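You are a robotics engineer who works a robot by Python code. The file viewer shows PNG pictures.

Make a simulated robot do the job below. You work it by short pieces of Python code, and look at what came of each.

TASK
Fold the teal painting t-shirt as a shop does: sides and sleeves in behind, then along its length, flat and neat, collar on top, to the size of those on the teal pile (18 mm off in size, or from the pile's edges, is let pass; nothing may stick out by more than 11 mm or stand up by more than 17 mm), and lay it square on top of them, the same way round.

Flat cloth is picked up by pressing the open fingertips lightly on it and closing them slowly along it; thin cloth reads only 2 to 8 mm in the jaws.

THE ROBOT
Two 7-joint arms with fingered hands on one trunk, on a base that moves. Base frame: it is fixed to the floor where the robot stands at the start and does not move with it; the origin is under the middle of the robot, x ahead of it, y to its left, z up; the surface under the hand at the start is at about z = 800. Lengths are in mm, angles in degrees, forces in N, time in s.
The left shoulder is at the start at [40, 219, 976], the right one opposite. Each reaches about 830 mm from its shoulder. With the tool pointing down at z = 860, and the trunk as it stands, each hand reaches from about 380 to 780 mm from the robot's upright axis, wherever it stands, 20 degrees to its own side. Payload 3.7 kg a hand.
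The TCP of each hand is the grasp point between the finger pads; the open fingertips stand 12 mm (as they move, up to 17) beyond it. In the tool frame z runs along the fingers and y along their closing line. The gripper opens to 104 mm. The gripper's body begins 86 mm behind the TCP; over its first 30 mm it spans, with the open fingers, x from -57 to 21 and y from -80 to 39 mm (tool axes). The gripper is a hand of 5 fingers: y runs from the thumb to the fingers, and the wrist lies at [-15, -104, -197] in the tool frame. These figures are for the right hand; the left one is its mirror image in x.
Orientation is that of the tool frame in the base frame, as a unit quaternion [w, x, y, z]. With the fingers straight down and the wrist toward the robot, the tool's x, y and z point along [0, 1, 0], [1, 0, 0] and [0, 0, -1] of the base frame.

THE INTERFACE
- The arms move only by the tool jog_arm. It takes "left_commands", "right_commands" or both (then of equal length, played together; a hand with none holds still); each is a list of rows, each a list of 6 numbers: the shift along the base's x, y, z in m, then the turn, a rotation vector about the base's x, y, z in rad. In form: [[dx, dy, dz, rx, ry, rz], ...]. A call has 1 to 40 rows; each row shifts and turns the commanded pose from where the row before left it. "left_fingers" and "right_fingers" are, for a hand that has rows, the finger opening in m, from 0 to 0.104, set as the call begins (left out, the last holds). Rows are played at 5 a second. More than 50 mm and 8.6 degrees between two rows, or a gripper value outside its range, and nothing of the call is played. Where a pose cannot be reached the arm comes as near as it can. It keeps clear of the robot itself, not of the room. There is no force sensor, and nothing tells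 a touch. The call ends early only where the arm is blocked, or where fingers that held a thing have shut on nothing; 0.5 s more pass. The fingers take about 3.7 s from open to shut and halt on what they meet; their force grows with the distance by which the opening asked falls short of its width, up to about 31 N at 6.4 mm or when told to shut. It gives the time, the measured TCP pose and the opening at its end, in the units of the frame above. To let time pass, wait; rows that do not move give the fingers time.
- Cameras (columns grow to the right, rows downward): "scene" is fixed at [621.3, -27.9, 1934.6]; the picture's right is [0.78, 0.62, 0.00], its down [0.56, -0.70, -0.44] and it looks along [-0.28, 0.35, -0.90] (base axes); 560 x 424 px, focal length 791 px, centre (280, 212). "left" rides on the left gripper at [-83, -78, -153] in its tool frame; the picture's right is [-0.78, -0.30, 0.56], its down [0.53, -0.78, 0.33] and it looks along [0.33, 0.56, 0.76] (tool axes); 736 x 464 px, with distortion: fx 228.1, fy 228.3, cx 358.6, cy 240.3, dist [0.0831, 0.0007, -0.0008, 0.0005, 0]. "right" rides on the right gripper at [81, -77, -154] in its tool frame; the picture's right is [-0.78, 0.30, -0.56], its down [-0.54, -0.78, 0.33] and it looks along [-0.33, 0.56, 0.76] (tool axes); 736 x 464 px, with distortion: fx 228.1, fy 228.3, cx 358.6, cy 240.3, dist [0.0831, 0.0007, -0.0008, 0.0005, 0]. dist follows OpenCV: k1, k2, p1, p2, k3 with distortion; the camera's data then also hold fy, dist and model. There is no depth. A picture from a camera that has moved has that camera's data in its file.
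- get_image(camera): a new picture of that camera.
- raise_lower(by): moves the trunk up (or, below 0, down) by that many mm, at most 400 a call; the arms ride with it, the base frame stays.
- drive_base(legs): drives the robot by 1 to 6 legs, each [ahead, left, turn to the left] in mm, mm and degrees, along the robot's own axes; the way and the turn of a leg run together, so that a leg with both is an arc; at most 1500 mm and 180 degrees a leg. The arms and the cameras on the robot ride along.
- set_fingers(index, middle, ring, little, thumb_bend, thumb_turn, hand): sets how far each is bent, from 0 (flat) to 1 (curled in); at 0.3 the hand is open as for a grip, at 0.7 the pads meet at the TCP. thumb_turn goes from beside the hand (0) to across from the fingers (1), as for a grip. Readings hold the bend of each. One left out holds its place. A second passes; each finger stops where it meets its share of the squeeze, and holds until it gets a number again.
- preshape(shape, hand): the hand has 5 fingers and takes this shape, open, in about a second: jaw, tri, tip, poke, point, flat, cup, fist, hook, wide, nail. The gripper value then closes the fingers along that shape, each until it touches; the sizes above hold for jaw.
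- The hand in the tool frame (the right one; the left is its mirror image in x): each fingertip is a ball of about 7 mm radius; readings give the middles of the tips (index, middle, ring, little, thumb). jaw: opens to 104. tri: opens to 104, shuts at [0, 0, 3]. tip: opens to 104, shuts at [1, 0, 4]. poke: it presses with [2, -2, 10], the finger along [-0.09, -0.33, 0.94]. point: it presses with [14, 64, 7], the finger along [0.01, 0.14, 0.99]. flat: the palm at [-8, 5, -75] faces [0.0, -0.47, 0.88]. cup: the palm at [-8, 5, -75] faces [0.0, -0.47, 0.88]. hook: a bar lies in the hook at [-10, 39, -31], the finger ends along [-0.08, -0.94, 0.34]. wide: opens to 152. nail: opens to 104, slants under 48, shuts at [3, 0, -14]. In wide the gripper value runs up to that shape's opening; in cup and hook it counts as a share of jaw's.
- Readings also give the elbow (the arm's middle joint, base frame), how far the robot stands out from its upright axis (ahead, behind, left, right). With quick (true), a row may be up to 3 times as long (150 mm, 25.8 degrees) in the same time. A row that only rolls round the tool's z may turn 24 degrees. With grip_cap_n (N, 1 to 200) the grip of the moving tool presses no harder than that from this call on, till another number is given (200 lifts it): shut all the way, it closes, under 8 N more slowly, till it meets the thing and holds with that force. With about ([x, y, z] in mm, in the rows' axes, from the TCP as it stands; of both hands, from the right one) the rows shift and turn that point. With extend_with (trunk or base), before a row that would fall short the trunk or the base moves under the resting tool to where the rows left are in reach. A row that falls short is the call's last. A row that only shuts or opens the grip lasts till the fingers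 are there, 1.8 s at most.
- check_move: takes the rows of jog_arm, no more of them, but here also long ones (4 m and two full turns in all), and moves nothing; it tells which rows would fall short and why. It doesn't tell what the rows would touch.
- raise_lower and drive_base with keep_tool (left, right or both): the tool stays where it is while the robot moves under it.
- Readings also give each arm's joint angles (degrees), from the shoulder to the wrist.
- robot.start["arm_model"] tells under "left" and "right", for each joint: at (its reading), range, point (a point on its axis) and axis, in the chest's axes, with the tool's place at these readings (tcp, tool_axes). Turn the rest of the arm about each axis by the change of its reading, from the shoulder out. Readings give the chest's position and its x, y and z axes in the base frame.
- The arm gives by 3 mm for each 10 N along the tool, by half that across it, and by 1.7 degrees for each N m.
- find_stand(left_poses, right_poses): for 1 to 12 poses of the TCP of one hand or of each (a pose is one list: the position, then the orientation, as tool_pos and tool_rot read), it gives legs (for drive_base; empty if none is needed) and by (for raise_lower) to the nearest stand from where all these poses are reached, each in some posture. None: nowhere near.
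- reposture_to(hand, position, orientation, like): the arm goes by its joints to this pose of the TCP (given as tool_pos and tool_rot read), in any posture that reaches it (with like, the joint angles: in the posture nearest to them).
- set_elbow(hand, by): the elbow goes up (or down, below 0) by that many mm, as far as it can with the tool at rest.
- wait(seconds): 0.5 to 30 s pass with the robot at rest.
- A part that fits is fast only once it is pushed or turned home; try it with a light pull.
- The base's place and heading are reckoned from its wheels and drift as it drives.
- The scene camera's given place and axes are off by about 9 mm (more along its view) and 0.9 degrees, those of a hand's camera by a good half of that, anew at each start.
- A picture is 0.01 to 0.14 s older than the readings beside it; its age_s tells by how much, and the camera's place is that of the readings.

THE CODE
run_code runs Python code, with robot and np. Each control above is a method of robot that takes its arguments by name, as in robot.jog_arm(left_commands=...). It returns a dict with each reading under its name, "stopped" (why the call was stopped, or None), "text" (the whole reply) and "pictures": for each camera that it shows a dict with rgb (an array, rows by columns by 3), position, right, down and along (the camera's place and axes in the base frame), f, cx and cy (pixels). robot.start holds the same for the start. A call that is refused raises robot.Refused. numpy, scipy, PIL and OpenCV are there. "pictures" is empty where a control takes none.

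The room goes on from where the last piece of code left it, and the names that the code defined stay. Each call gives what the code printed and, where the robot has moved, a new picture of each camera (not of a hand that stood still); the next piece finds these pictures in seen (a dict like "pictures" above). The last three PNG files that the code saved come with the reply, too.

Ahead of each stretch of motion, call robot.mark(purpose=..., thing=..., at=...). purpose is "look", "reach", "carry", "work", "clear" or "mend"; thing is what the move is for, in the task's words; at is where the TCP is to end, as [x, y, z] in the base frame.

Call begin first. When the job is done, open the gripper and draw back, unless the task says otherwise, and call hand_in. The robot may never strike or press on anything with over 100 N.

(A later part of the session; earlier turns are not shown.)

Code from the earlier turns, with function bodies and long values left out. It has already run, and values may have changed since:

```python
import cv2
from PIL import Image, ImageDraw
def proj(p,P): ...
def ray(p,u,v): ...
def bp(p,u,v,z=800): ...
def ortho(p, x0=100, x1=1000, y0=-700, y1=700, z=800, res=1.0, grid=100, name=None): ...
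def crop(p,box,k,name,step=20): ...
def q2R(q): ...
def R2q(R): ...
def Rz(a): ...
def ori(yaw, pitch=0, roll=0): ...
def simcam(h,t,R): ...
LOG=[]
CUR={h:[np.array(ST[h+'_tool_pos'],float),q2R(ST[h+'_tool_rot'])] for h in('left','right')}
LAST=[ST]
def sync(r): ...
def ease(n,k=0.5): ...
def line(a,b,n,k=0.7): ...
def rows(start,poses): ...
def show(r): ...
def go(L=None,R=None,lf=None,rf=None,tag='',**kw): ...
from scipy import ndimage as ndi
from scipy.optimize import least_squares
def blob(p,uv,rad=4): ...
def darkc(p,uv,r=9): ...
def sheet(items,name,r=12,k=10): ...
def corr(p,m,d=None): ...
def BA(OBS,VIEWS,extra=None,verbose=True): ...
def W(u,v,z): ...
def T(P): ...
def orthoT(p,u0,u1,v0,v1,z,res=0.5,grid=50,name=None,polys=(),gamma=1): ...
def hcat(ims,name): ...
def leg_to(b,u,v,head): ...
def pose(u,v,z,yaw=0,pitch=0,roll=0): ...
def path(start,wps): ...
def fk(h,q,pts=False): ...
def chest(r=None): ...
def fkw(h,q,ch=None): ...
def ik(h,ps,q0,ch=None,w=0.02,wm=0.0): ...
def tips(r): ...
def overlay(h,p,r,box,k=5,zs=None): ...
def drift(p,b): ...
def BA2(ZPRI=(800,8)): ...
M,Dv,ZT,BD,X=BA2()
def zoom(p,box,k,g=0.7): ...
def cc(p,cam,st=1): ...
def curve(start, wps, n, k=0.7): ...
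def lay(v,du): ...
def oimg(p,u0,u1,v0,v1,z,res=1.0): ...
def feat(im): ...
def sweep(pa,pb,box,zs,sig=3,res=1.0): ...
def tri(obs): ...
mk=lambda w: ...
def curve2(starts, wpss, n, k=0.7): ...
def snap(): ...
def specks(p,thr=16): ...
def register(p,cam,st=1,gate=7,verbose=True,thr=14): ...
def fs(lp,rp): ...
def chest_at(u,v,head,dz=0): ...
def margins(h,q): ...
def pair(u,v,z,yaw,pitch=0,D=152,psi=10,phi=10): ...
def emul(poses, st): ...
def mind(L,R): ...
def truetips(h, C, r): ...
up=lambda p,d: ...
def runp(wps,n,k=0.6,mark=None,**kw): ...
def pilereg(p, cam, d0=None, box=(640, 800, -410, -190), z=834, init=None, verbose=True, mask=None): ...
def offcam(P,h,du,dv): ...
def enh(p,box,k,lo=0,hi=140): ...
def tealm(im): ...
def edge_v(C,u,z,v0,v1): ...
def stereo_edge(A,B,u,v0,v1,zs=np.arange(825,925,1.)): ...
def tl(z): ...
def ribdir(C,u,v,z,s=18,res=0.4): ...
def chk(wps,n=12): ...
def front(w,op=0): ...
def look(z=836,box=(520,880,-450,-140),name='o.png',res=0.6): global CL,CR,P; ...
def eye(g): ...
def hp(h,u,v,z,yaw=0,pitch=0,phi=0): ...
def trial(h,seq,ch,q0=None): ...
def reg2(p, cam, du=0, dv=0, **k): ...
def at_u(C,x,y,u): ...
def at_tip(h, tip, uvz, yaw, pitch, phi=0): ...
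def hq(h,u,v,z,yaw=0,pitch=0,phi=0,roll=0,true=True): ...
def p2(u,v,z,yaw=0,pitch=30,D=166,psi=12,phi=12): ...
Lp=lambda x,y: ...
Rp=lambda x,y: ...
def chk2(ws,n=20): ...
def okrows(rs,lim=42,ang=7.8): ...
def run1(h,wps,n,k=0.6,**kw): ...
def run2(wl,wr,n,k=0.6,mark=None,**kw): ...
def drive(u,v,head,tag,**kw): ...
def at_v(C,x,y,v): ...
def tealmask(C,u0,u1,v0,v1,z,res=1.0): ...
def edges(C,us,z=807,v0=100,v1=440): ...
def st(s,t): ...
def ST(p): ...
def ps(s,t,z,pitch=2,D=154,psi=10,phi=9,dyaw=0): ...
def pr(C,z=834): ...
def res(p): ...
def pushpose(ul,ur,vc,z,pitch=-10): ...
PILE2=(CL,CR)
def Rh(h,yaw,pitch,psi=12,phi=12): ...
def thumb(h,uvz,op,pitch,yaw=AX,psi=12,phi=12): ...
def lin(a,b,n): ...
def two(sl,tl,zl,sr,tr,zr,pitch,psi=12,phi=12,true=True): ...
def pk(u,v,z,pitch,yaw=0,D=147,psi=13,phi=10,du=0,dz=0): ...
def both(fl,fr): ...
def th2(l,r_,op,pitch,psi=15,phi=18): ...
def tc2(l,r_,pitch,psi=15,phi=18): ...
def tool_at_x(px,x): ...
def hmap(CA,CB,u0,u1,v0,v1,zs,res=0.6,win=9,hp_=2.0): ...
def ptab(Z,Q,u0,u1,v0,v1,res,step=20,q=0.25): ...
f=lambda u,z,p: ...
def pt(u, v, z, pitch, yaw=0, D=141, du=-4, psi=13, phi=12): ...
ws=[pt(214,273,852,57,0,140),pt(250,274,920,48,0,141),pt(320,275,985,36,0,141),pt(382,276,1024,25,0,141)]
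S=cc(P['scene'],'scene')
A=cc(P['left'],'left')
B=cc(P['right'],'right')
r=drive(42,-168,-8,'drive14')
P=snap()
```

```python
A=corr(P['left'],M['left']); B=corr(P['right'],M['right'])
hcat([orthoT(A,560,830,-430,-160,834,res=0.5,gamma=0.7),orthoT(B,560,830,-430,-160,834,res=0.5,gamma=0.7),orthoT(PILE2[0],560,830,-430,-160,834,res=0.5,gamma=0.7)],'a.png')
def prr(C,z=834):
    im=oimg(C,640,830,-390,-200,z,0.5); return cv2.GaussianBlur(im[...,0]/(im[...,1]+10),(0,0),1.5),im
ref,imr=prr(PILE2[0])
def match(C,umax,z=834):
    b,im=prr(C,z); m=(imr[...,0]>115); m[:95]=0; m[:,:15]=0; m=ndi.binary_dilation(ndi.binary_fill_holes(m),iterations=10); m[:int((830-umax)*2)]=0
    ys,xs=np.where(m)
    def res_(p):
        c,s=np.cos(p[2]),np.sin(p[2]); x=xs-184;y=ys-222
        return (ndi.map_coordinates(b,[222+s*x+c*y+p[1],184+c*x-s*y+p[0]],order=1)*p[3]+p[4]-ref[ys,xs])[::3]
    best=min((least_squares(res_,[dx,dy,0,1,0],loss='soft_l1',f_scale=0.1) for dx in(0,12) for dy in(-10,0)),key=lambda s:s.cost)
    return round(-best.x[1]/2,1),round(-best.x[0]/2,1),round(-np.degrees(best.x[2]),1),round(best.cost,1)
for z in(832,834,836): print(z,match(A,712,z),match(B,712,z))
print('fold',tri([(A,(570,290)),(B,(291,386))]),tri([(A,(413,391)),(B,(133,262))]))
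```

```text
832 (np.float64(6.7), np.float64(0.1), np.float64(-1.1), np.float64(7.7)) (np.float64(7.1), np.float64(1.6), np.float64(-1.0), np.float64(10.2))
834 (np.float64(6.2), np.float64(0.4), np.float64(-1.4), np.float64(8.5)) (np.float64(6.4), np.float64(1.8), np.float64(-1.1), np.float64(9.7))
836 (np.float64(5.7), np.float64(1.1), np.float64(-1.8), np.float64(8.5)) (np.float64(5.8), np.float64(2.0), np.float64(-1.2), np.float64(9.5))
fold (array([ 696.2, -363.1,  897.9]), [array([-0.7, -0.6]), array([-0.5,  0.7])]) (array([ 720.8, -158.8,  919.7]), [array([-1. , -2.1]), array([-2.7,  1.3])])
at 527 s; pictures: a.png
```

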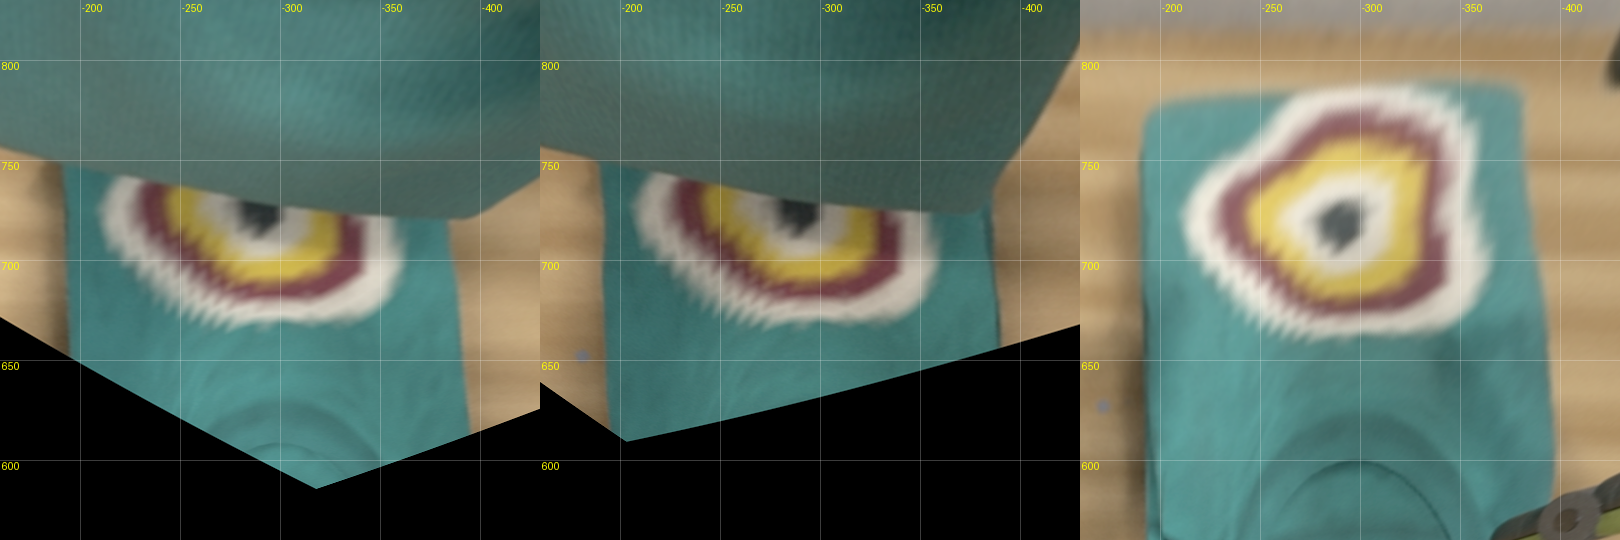

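```python
ws=[pt(760,-286,1062,25,-1,141,0),pt(783,-295,1034,25,2,141,0)]
r=run2([w[0] for w in ws],[w[1] for w in ws],12,mark=('carry','folded teal t-shirt'),tag='pretouch6')
P=snap(); A=corr(P['left'],M['left']); B=corr(P['right'],M['right'])
crop(P['left'],(340,220,620,440),4,'a.png'); crop(P['right'],(100,200,380,420),4,'b.png')
for z in(832,834,836): print(z,match(A,760,z),match(B,760,z))
```

```text
t 532.5 stopped None base [84.6, -157.1, 6.7] chest [88.9, -157.9, 1085.4]
  left [811.7, -30.2, 1033.7] [0.182, 0.689, 0.692, 0.115] w 0.0 j [109.4, 14.8, -110.1, 62.4, 65.0, -39.8, 64.2] elb [387.1, 160.9, 1182.9]
  right [851.0, -165.3, 1033.6] [0.06, 0.478, 0.852, 0.206] w 0.0 j [98.3, 20.0, -89.4, 46.5, 96.4, -36.4, 2.5] elb [460.2, -426.0, 1129.8]
   err left [ 0.  -1.2 -0.3]   err right [ 0.5 -0.7 -0.4]
left tcp [ 780.3 -225.7 1033.7] bend [0.71, 0.71, 0.72, 0.48, 0.62, 1.0] 
   tool [[-6.5, 1.0, 4.0], [12.6, 1.0, 5.6], [27.8, -0.1, 0.4], [43.3, 37.5, -11.9], [-0.2, -17.8, 1.3]] 
   lowest z [1024.1 1020.9 1023.7 1048.8 1018.2]
right tcp [ 785.7 -366.3 1033.6] bend [0.7, 0.71, 0.72, 0.45, 0.66, 1.0] 
   tool [[5.9, 3.0, 4.2], [-10.5, 1.8, 5.1], [-26.7, -0.4, 0.4], [-43.1, 39.9, -12.2], [0.2, -14.4, 2.7]] 
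   lowest z [1024.6 1021.7 1023.5 1049.9 1018.3]
832 (np.float64(8.6), np.float64(-0.0), np.float64(-2.4), np.float64(112.3)) (np.float64(12.5), np.float64(9.3), np.float64(13.1), np.float64(118.2))
834 (np.float64(8.3), np.float64(-0.0), np.float64(-2.4), np.float64(111.7)) (np.float64(12.4), np.float64(9.0), np.float64(13.9), np.float64(117.9))
836 (np.float64(7.8), np.float64(-0.0), np.float64(-2.0), np.float64(112.2)) (np.float64(12.0), np.float64(8.4), np.float64(13.8), np.float64(117.8))
at 533 s; pictures: scene, right, left, a.png, b.png
```

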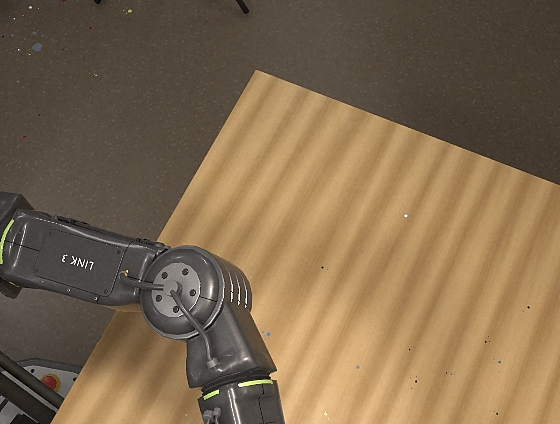

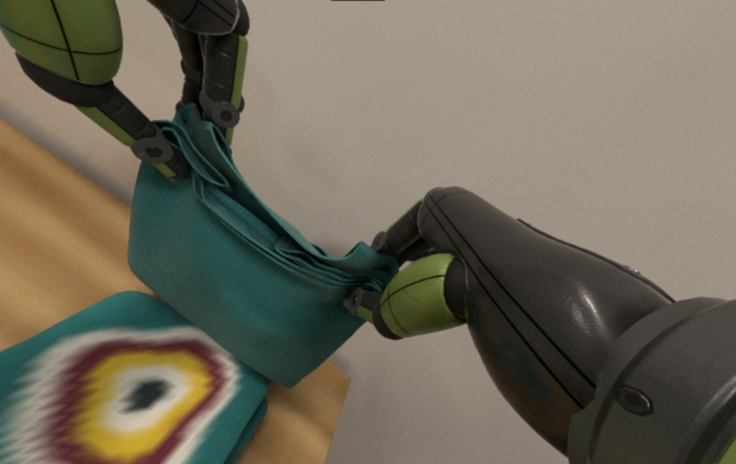

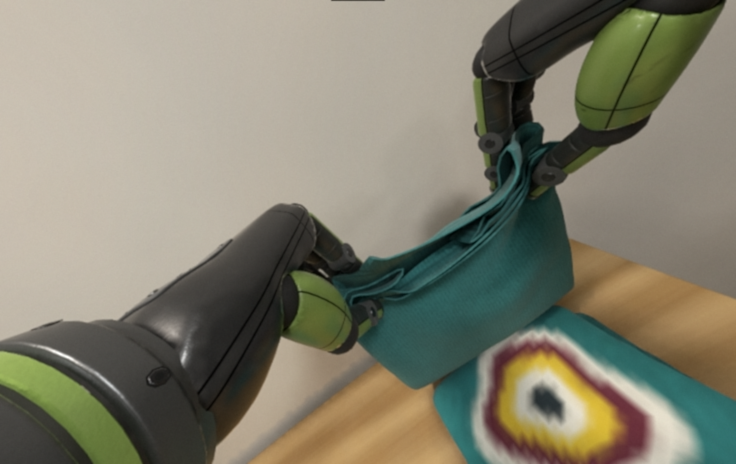

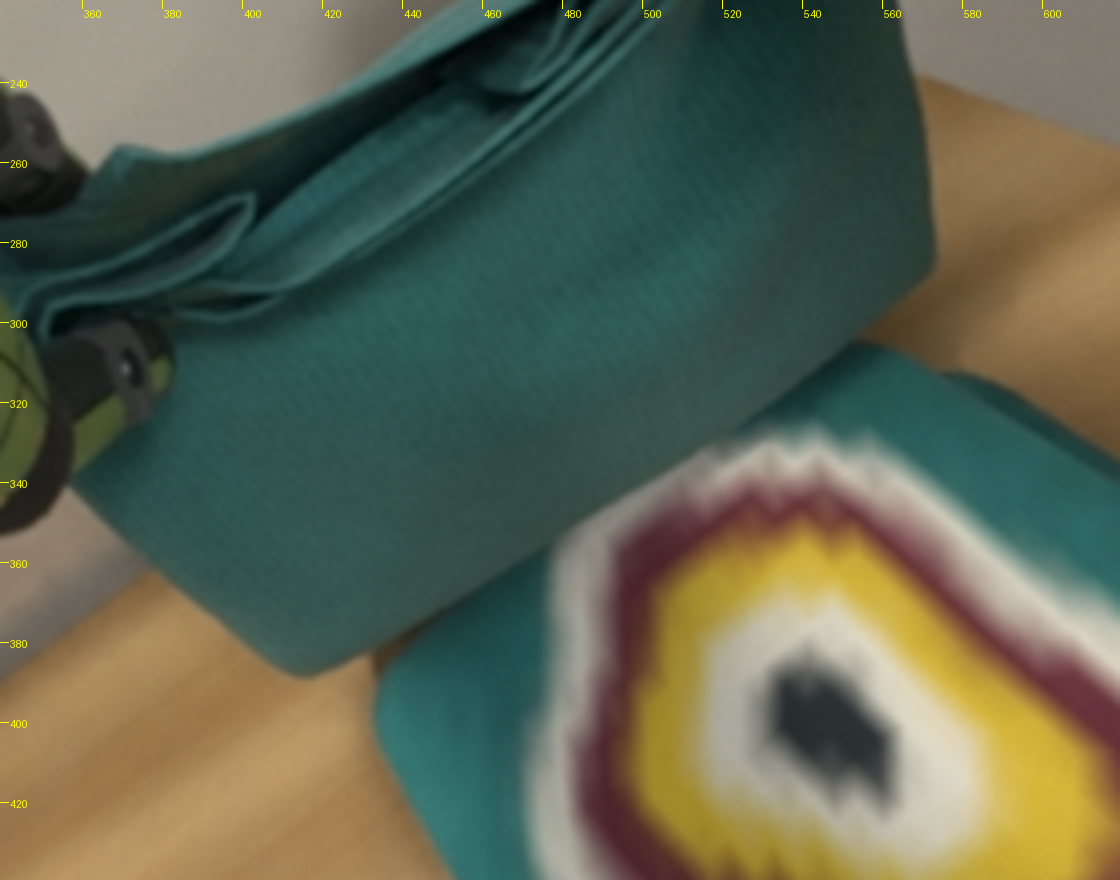

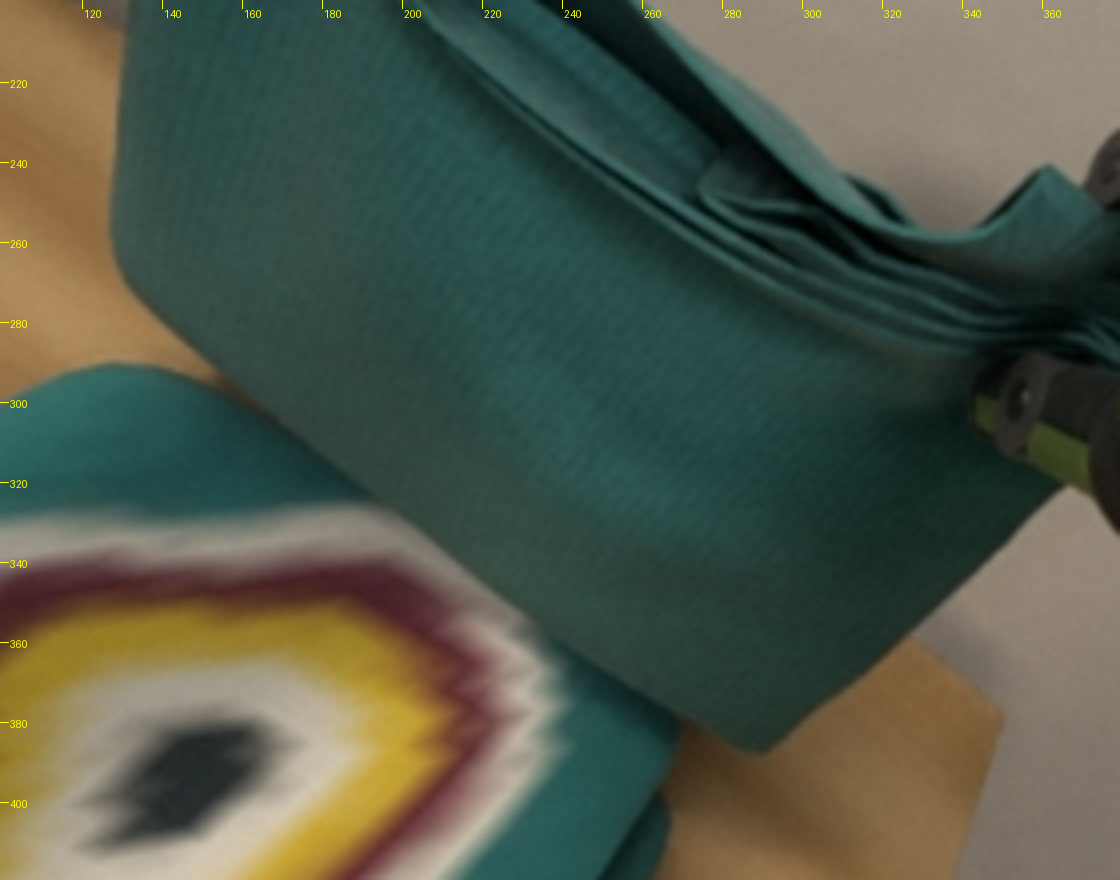

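```python
import inspect
S=snap()
hcat_=np.concatenate([S['left']['rgb'],S['right']['rgb']],1)
Image.fromarray((255*(hcat_/255.)**0.7).astype(np.uint8)).save('now.png')
Image.fromarray(S['scene']['rgb']).resize((1120,848)).save('scene.png')
```

```text
at 533 s; pictures: now.png, scene.png
```

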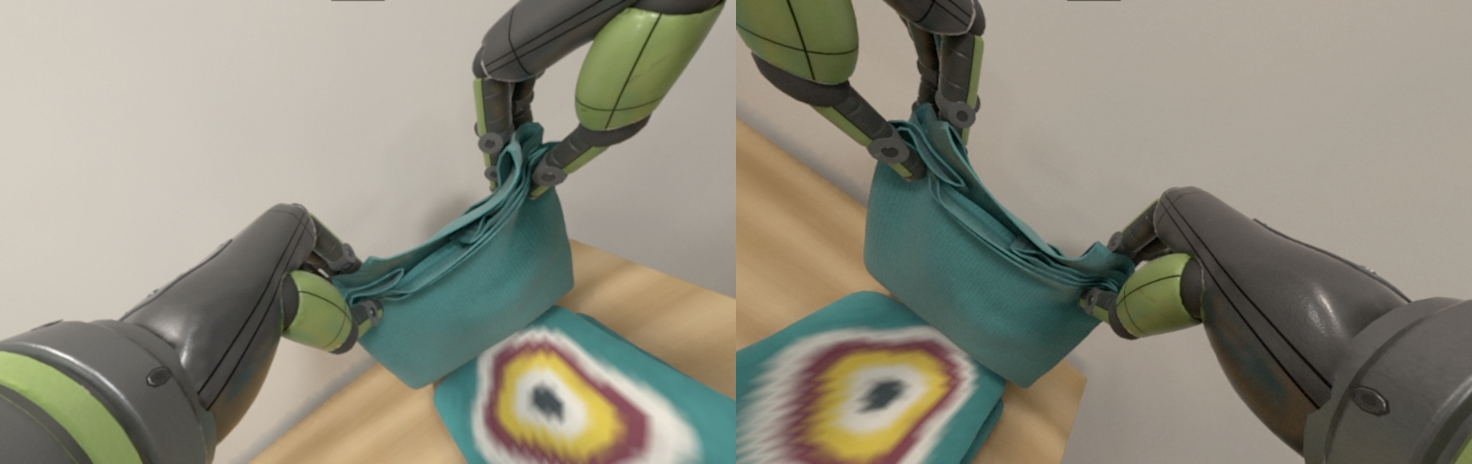

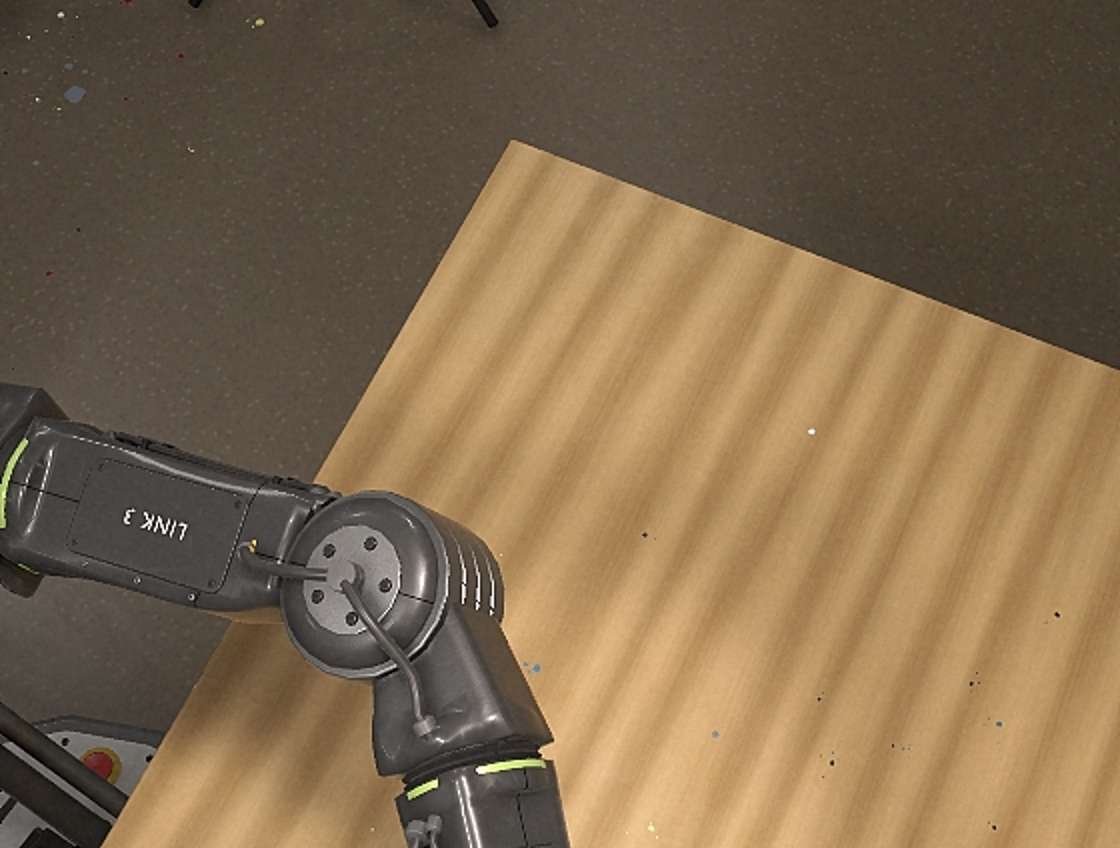

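```python
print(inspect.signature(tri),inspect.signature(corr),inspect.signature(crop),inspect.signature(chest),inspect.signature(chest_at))
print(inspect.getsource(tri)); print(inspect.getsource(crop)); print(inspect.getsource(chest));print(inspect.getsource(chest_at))
CL,CR=corr(S['left'],M['left']),corr(S['right'],M['right'])
crop(S['left'],(340,220,640,460),4,'a.png'); crop(S['right'],(60,220,360,460),4,'b.png')
```

```text
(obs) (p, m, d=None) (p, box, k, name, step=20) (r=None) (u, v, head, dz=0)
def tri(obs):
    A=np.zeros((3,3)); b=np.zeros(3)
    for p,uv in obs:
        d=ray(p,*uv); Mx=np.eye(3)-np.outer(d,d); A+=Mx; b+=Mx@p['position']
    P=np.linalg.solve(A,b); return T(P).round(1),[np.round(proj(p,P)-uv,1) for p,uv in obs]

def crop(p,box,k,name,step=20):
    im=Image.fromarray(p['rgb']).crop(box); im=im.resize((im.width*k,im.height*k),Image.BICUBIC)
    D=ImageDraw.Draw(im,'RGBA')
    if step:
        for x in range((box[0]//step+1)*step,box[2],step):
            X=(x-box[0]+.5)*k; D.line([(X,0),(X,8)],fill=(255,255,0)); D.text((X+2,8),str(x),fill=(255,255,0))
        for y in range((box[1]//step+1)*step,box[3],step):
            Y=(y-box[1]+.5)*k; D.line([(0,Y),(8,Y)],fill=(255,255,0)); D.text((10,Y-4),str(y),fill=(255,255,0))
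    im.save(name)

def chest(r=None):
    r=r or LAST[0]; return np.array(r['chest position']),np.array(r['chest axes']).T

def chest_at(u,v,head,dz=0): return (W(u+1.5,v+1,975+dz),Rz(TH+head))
at 533 s; pictures: a.png, b.png
```

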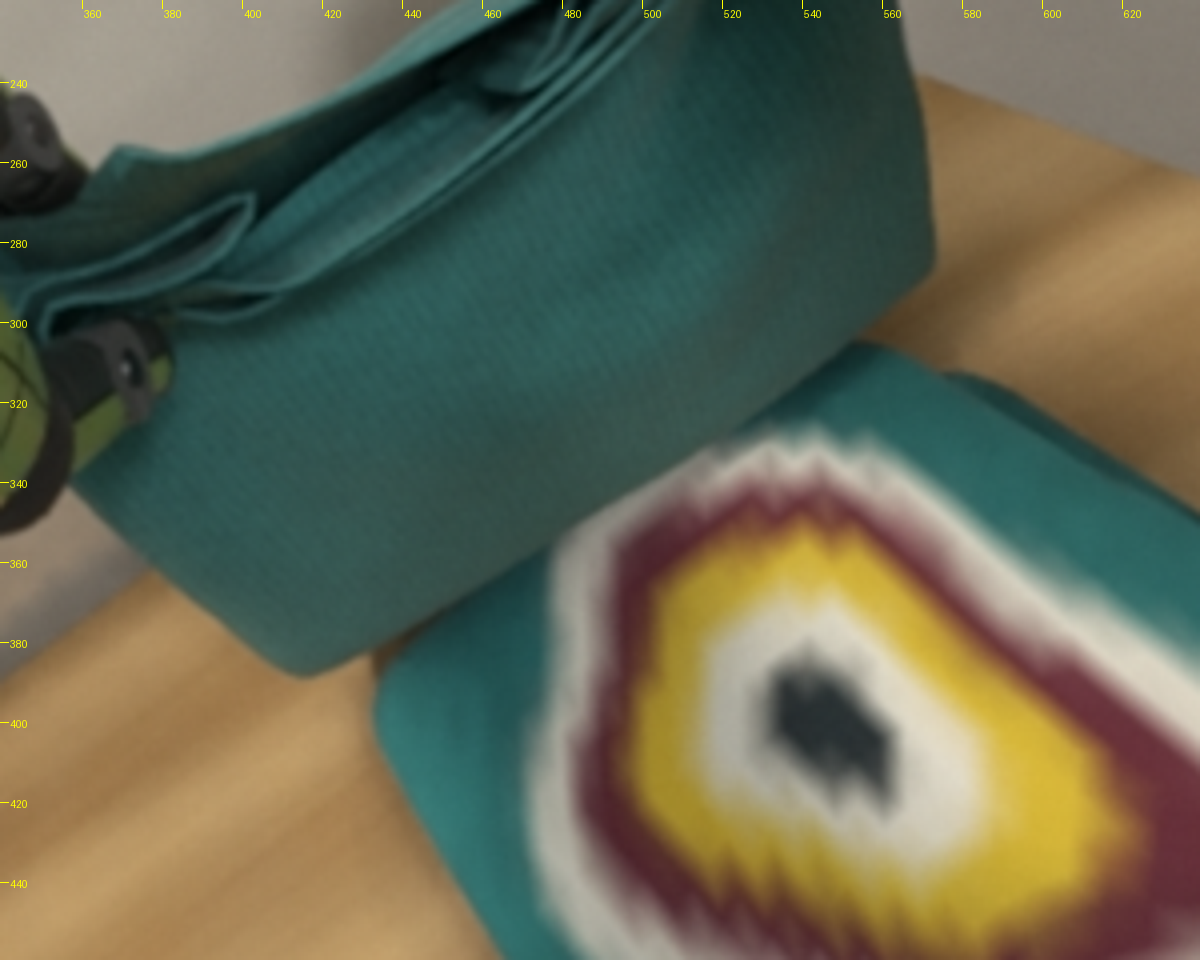

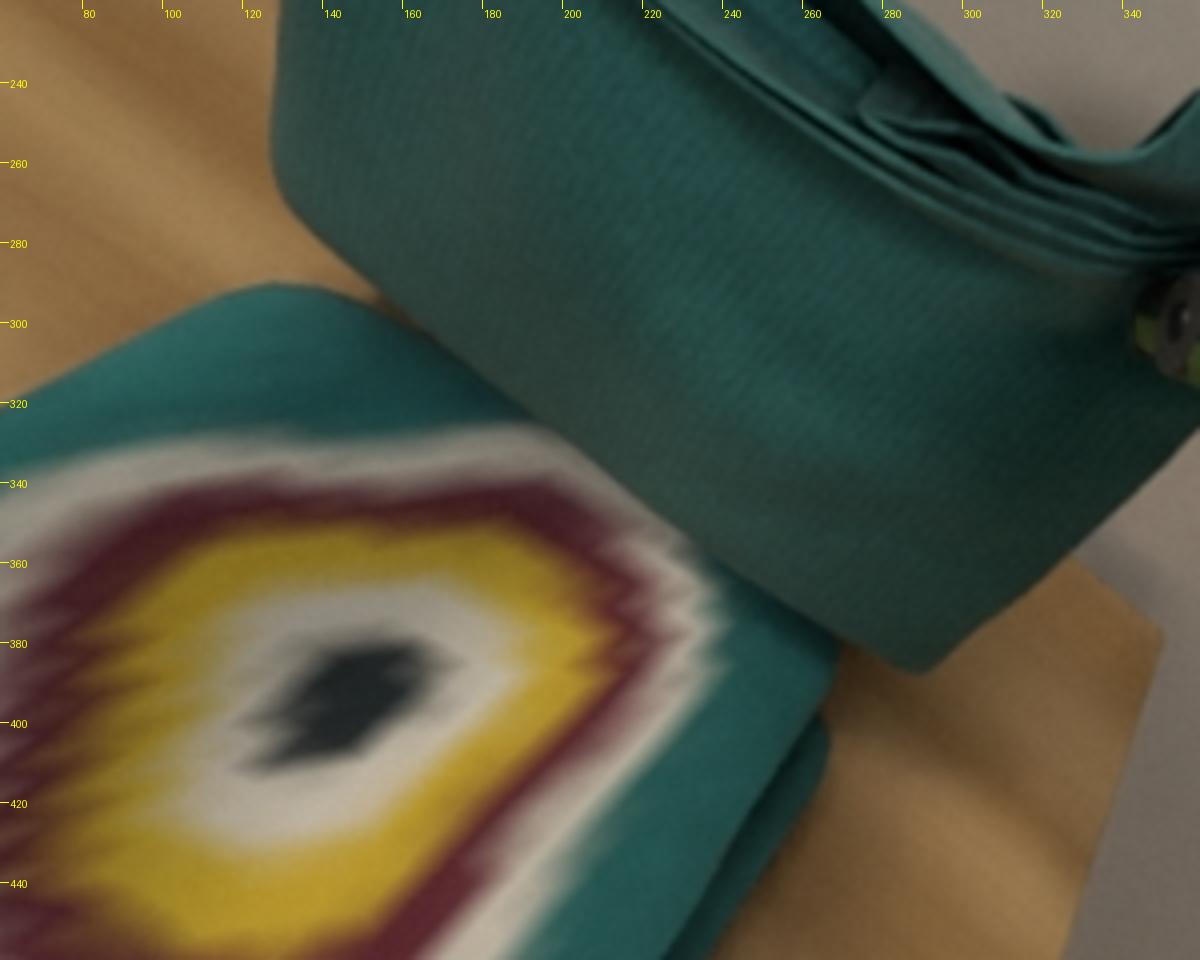

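```python
print('packet L',tri([(CL,(415,388)),(CR,(131,268))]))
print('packet R',tri([(CL,(572,286)),(CR,(289,387))]))
print('pile L',tri([(CL,(435,392)),(CR,(128,290))]))
print('pile R',tri([(CL,(556,305)),(CR,(268,385))]))
print('eye',tri([(CL,(546,401)),(CR,(146,395))]))
path=[(783,-295,1018,25,-4),(768,-295,1000,27,-4),(735,-296,985,32,-4),(678,-297,950,40,-3),(635,-297,905,48,-3),(613,-298,870,54,-3),(608,-298,858,56,-3)]
ws=[pt(u,v,z,p,2,141,du) for u,v,z,p,du in path]
for i,h in enumerate(('left','right')): trial(h,[w[i] for w in ws],chest())
```

```text
packet L (array([ 776. , -188.5,  876.7]), [array([-0.5, -0.9]), array([-1. ,  0.6])])
packet R (array([ 778.8, -388.6,  871.8]), [array([-0.3, -0.2]), array([-0.1,  0.2])])
pile L (array([ 763.2, -205.8,  871.9]), [array([0.2, 0.3]), array([ 0.4, -0.3])])
pile R (array([ 782.1, -371.3,  846.1]), [array([1.1, 0.9]), array([ 0.9, -1.2])])
eye (array([ 722. , -289.3,  849.2]), [array([0.4, 0.4]), array([ 0.5, -0.5])])
left  err 0.0 q [ 108.   16. -111.   64.   62.  -39.   67.] min margin 36.0 elbow [ 419.   64. 1176.] wrist [ 617. -152. 1154.]
left  err 0.0 q [ 107.   18. -111.   72.   51.  -41.   77.] min margin 36.0 elbow [ 420.   78. 1169.] wrist [ 597. -153. 1131.]
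left  err 0.0 q [ 105.   23. -109.   85.   34.  -48.   90.] min margin 38.0 elbow [ 419.  101. 1156.] wrist [ 553. -154. 1101.]
left  err 0.0 q [  99.   26. -110.  102.   12.  -63.  103.] min margin 37.0 elbow [ 420.  119. 1124.] wrist [ 482. -156. 1039.]
left  err 0.0 q [  91.   25. -114.  110.   -6.  -76.  111.] min margin 33.0 elbow [ 424.  114. 1083.] wrist [ 428. -156.  966.]
left  err 0.0 q [  85.   22. -119.  109.  -18.  -85.  114.] min margin 28.0 elbow [ 425.  100. 1049.] wrist [ 400. -157.  910.]
left  err 0.0 q [  83.   21. -121.  108.  -22.  -87.  115.] min margin 26.0 elbow [ 424.   95. 1037.] wrist [ 394. -157.  890.]
right  err 0.0 q [ 97.  20. -90.  48.  96. -34.   3.] min margin 43.0 elbow [ 347. -530. 1120.] wrist [ 627. -449. 1150.]
right  err 0.0 q [ 96.  26. -93.  58.  88. -29.  13.] min margin 49.0 elbow [ 334. -555. 1114.] wrist [ 608. -449. 1127.]
right  err 0.0 q [ 91.  34. -89.  75.  63. -27.  33.] min margin 57.0 elbow [ 309. -595. 1088.] wrist [ 565. -450. 1097.]
right  err 0.0 q [ 71.  43. -72.  95.  30. -30.  50.] min margin 49.0 elbow [ 263. -631. 1011.] wrist [ 494. -452. 1037.]
right  err 0.0 q [ 48.  45. -57. 105.   4. -27.  57.] min margin 39.0 elbow [ 212. -634.  935.] wrist [ 441. -452.  965.]
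right  err 0.0 q [ 30.  41. -44. 106. -12. -19.  57.] min margin 38.0 elbow [ 170. -613.  878.] wrist [ 414. -453.  909.]
right  err 0.0 q [ 25.  39. -40. 105. -17. -16.  57.] min margin 39.0 elbow [ 156. -601.  860.] wrist [ 407. -453.  890.]
at 533 s; pictures: none, as the robot has not moved
```

```python
w1=ws[:3]
r=run2([w[0] for w in w1],[w[1] for w in w1],12,mark=('carry','folded teal t-shirt onto the pile'),tag='lay2a')
S=snap(); CL,CR=corr(S['left'],M['left']),corr(S['right'],M['right'])
def both(S,name='now.png',g=0.7):
    Image.fromarray((255*(np.concatenate([S['left']['rgb'],S['right']['rgb']],1)/255.)**g).astype(np.uint8)).save(name)
both(S)
```

```text
t 536.2 stopped None base [84.6, -157.1, 6.7] chest [88.5, -157.9, 1085.8]
  left [764.3, -43.3, 986.3] [0.213, 0.683, 0.679, 0.165] w 0.0 j [106.3, 21.7, -111.4, 84.8, 34.3, -47.2, 92.2] elb [378.0, 196.9, 1164.0]
  right [805.2, -178.6, 983.5] [0.1, 0.465, 0.843, 0.249] w 0.0 j [97.1, 34.1, -99.6, 74.8, 65.5, -21.3, 38.2] elb [438.9, -500.1, 1117.0]
   err left [-0.4 -1.5 -0.6]   err right [ 0.4 -1.6  0.4]
left tcp [ 731.1 -226.9  986.3] bend [0.71, 0.71, 0.72, 0.48, 0.62, 1.0] 
   tool [[-6.5, 1.0, 4.0], [12.6, 1.0, 5.6], [27.8, -0.1, 0.4], [43.3, 37.5, -11.9], [-0.2, -17.8, 1.3]] 
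   lowest z [ 976.8  974.2  977.1 1006.   969. ]
right tcp [ 738.1 -368.1  983.5] bend [0.7, 0.71, 0.72, 0.45, 0.66, 1.0] 
   tool [[5.9, 3.0, 4.2], [-10.5, 1.8, 5.1], [-26.7, -0.4, 0.4], [-43.1, 39.9, -12.2], [0.5, -13.1, 2.9]] 
   lowest z [ 974.8  972.4  974.3 1004.7  967.3]
at 537 s; pictures: scene, right, left, now.png
```

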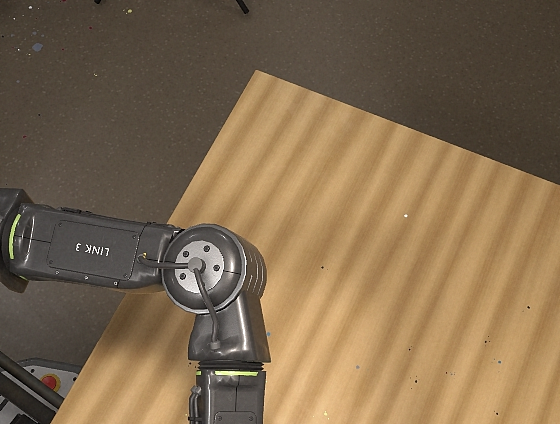

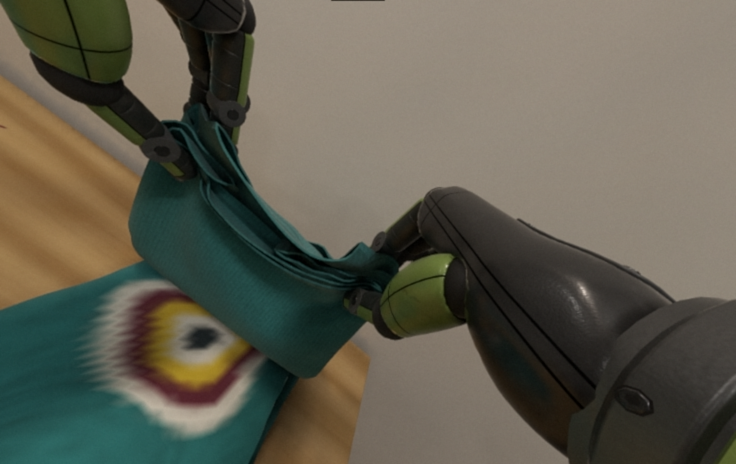

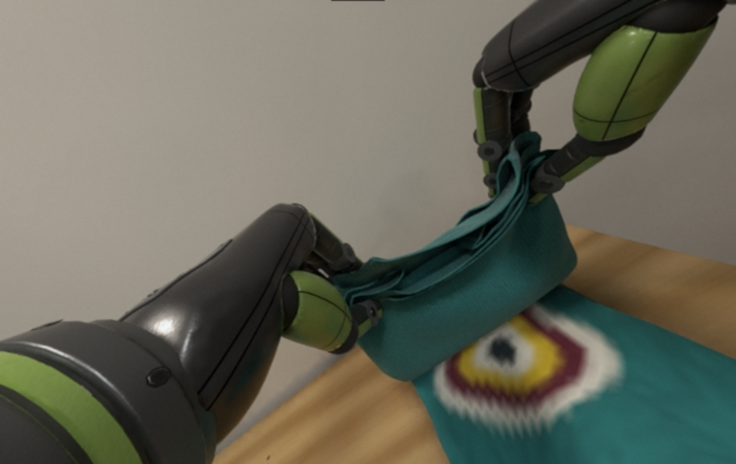

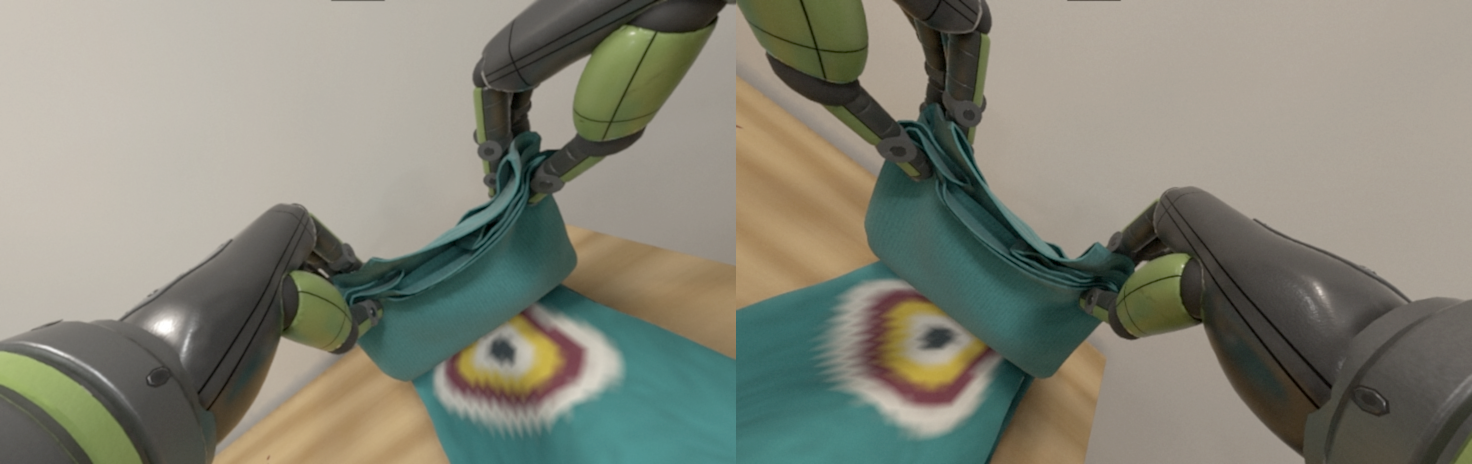

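```python
S=snap(); CL,CR=corr(S['left'],M['left']),corr(S['right'],M['right'])
print(LAST[0]['t'],[T(CUR[h][0]).round(1) for h in CUR])
print('match L',match(CL,735),'R',match(CR,735))
print('eye',tri([(CL,(503,351)),(CR,(198,338))]))
a=orthoT(CL,520,860,-460,-130,834,0.6,gamma=0.7); b=orthoT(CR,520,860,-460,-130,834,0.6,gamma=0.7)
Image.fromarray(np.concatenate([np.array(a),np.array(b)],1)).save('o.png')
```

```text
536.2 [array([ 731.9, -225.6,  986.9]), array([ 738.1, -366.4,  983.1])]
match L (np.float64(7.2), np.float64(1.5), np.float64(-0.7), np.float64(13.0)) R (np.float64(9.3), np.float64(3.3), np.float64(-1.4), np.float64(29.9))
eye (array([ 721.2, -289.2,  842.2]), [array([-0.8, -0.9]), array([-0.9,  0.8])])
at 537 s; pictures: o.png
```

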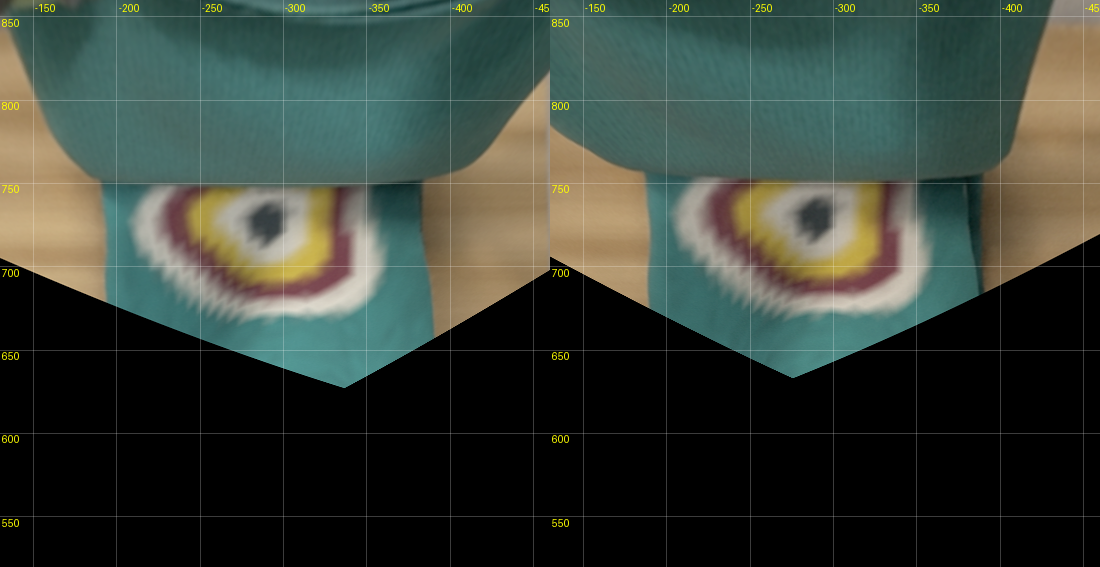

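```python
w1=ws[3:5]
r=run2([w[0] for w in w1],[w[1] for w in w1],14,mark=('carry','folded teal t-shirt onto the pile'),tag='lay2b')
S=snap(); CL,CR=corr(S['left'],M['left']),corr(S['right'],M['right'])
a=orthoT(CL,520,860,-460,-130,834,0.6,gamma=0.7); b=orthoT(CR,520,860,-460,-130,834,0.6,gamma=0.7)
Image.fromarray(np.concatenate([np.array(a),np.array(b)],1)).save('o.png')
```

```text
t 540.5 stopped None base [84.6, -157.1, 6.7] chest [87.8, -158.7, 1084.8]
  left [667.2, -68.7, 905.1] [0.275, 0.662, 0.638, 0.282] w 0.0 j [93.7, 23.3, -117.3, 109.1, -4.6, -76.5, 113.4] elb [383.9, 206.9, 1094.9]
  right [708.8, -203.4, 903.8] [0.194, 0.433, 0.811, 0.341] w 0.0 j [56.7, 48.4, -68.4, 104.8, -4.1, -26.4, 72.4] elb [366.1, -573.1, 967.9]
   err left [-0.1 -1.6 -0.7]   err right [ 0.1 -1.4 -0.4]
left tcp [ 630.8 -228.1  905.1] bend [0.7, 0.71, 0.72, 0.48, 0.61, 1.0] 
   tool [[-6.8, 1.8, 4.1], [12.6, 1.0, 5.6], [27.8, -0.1, 0.4], [43.3, 37.5, -11.9], [-0.5, -16.7, 2.3]] 
   lowest z [896.4 895.2 898.4 934.4 884.4]
right tcp [ 638.5 -368.8  903.8] bend [0.7, 0.71, 0.72, 0.45, 0.66, 1.0] 
   tool [[7.5, 3.4, 4.4], [-10.5, 1.8, 5.1], [-26.7, -0.4, 0.4], [-43.1, 39.9, -12.2], [0.8, -13.0, 2.9]] 
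   lowest z [896.1 894.8 896.8 934.9 885.4]
at 541 s; pictures: scene, right, left, o.png
```

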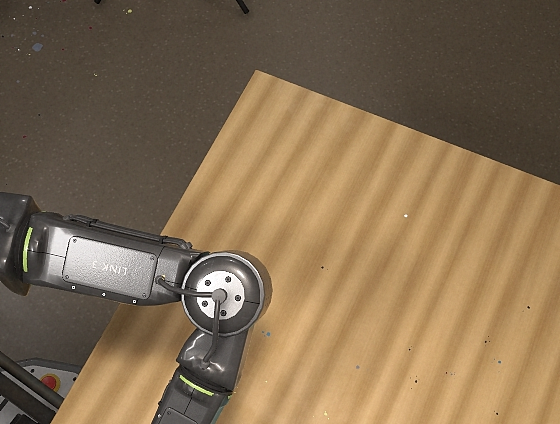

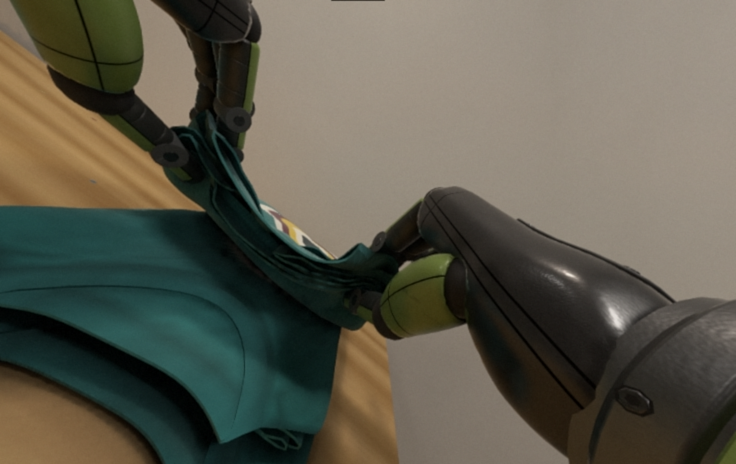

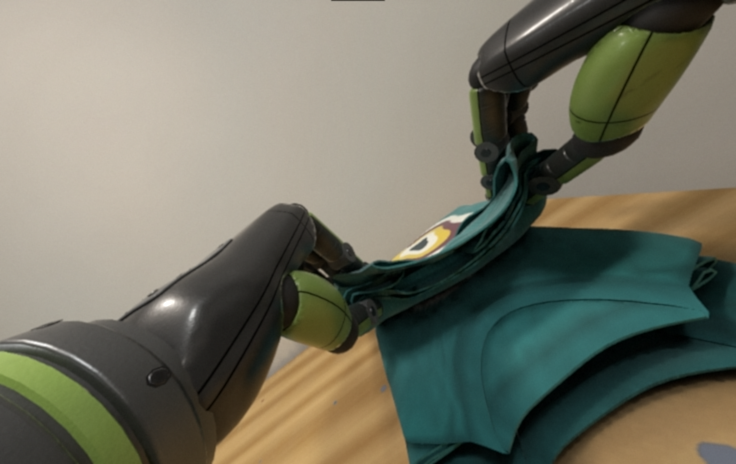

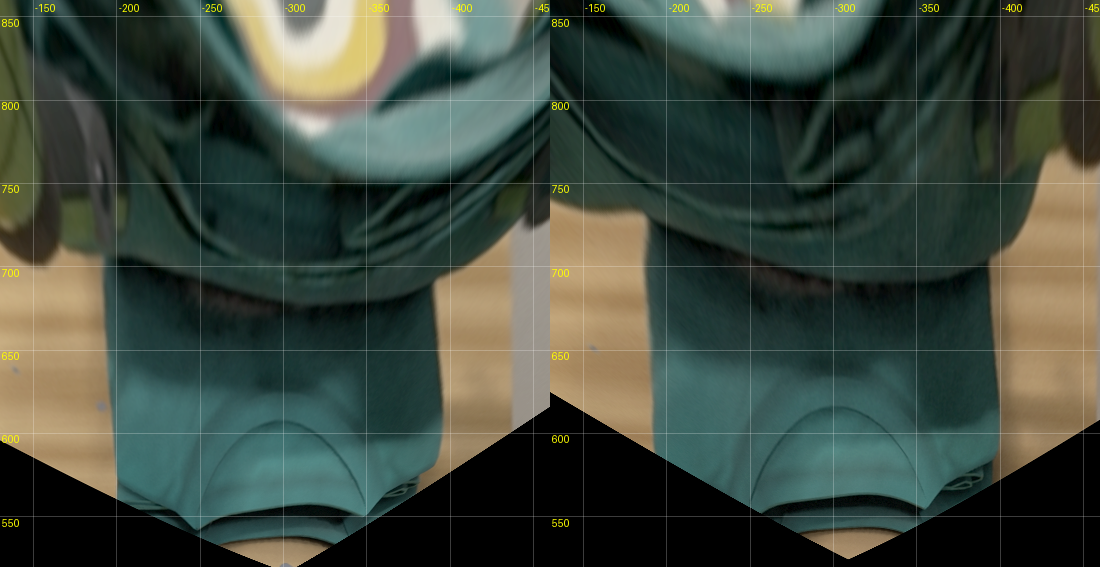

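```python
def gam(p,g=0.65):
    q=dict(p); q['rgb']=(255*(p['rgb']/255.)**g).astype(np.uint8); return q
crop(gam(S['left']),(310,120,590,360),4,'a.png'); crop(gam(S['right']),(150,100,430,340),4,'b.png')
```

```text
at 541 s; pictures: a.png, b.png
```

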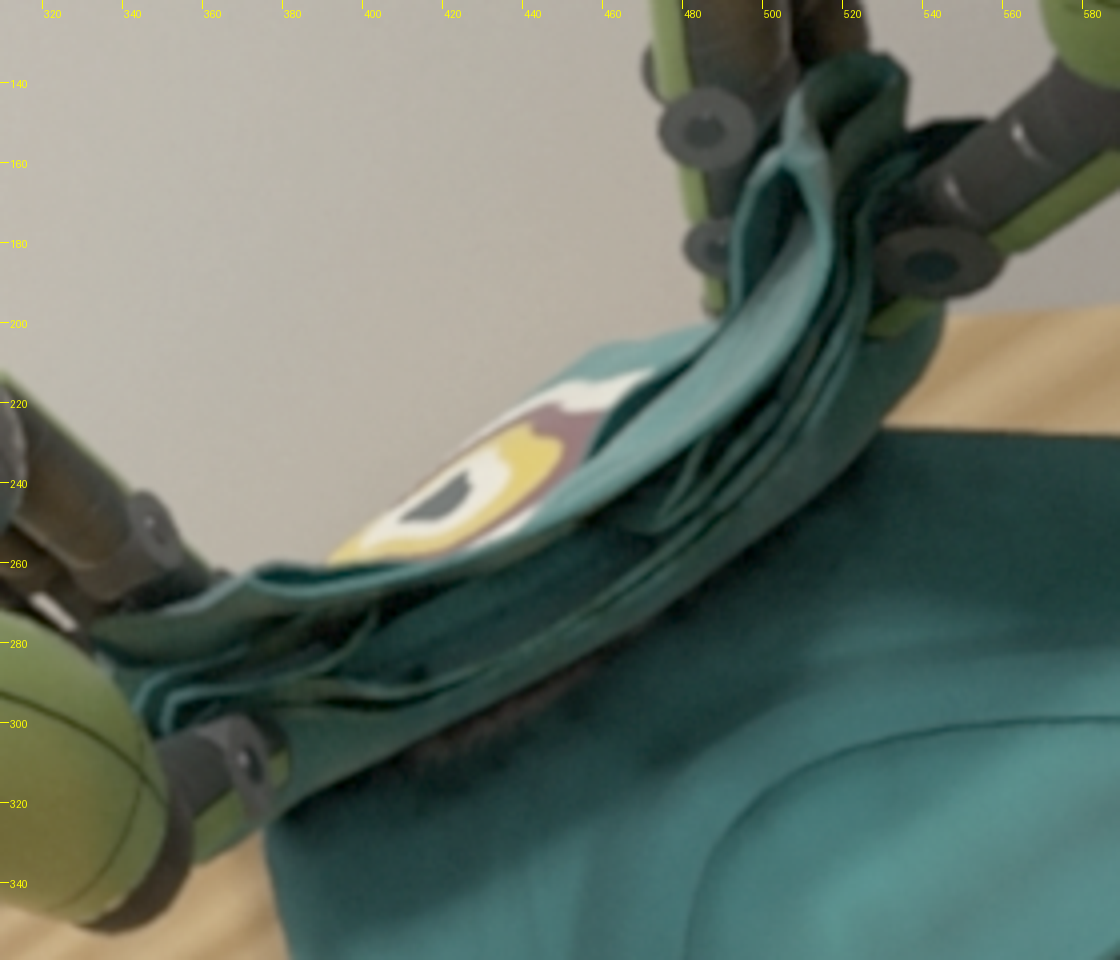

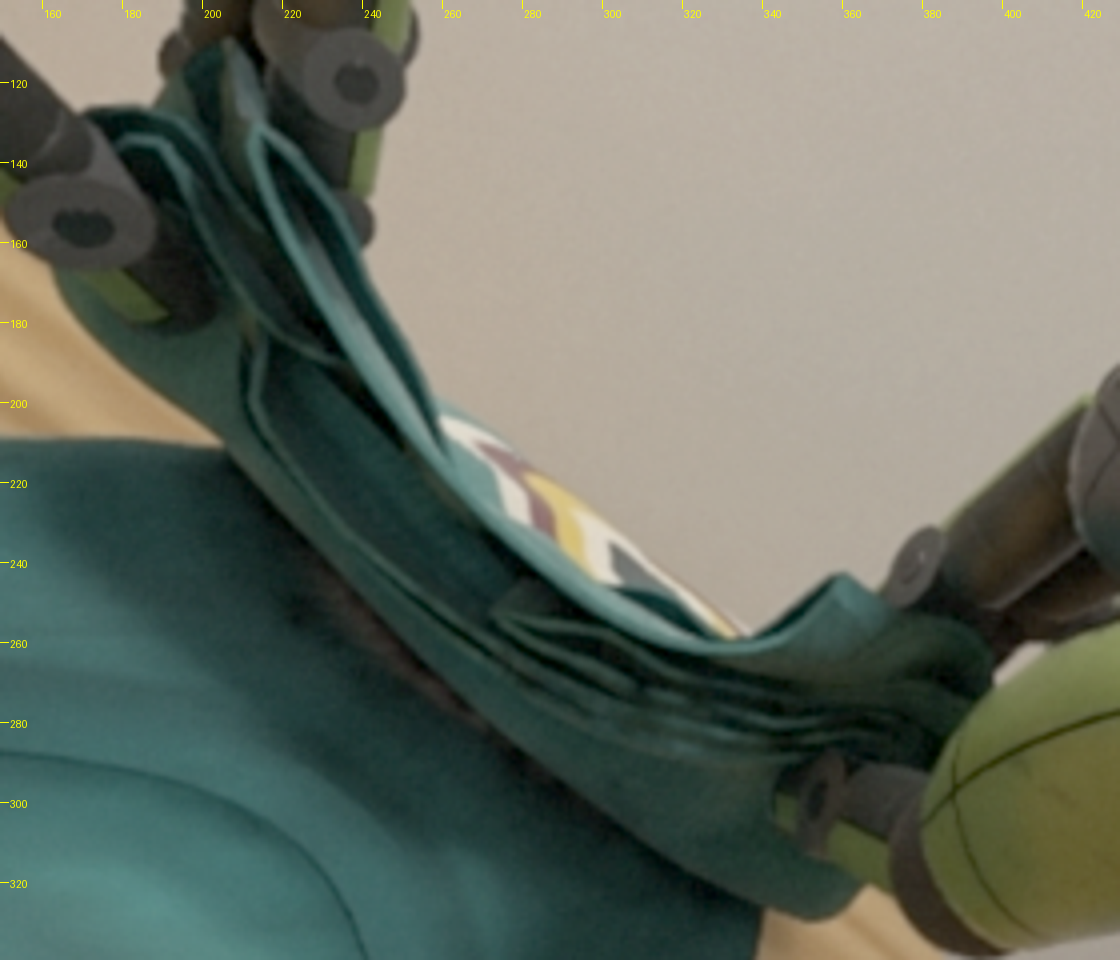

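```python
print('my eye',tri([(CL,(419,245)),(CR,(309,243))]))
print('my left ear',tri([(CL,(371,263)),(CR,(213,131))]))
print('my right ear',tri([(CL,(506,157)),(CR,(359,244))]))
print('pile R ear',tri([(CL,(707,316)),(CR,(222,442))]))
print('pile L ear L only',T(bp(CL,508,456,834)) if True else '')
print('pile R ear L only',T(bp(CL,707,316,834)),'R only',T(bp(CR,222,442,834)))
```

```text
my eye (array([ 768.3, -299.2,  866.1]), [array([-1. , -1.8]), array([-1.7,  1.5])])
my left ear (array([ 594.7, -247.5,  928.4]), [array([-2.1, -4. ]), array([-4.4,  3.1])])
my right ear (array([ 594.9, -349.6,  930. ]), [array([-1.4, -2.8]), array([-2.4,  2.2])])
pile R ear (array([ 561.5, -355.8,  823.5]), [array([-6.9, -3.6]), array([-3.9,  5.5])])
pile L ear L only [ 541.49292322 -247.23860012  834.        ]
pile R ear L only [ 550.60059479 -347.87843326  834.        ] R only [ 555.41330262 -355.14574216  834.        ]
at 541 s; pictures: none, as the robot has not moved
```

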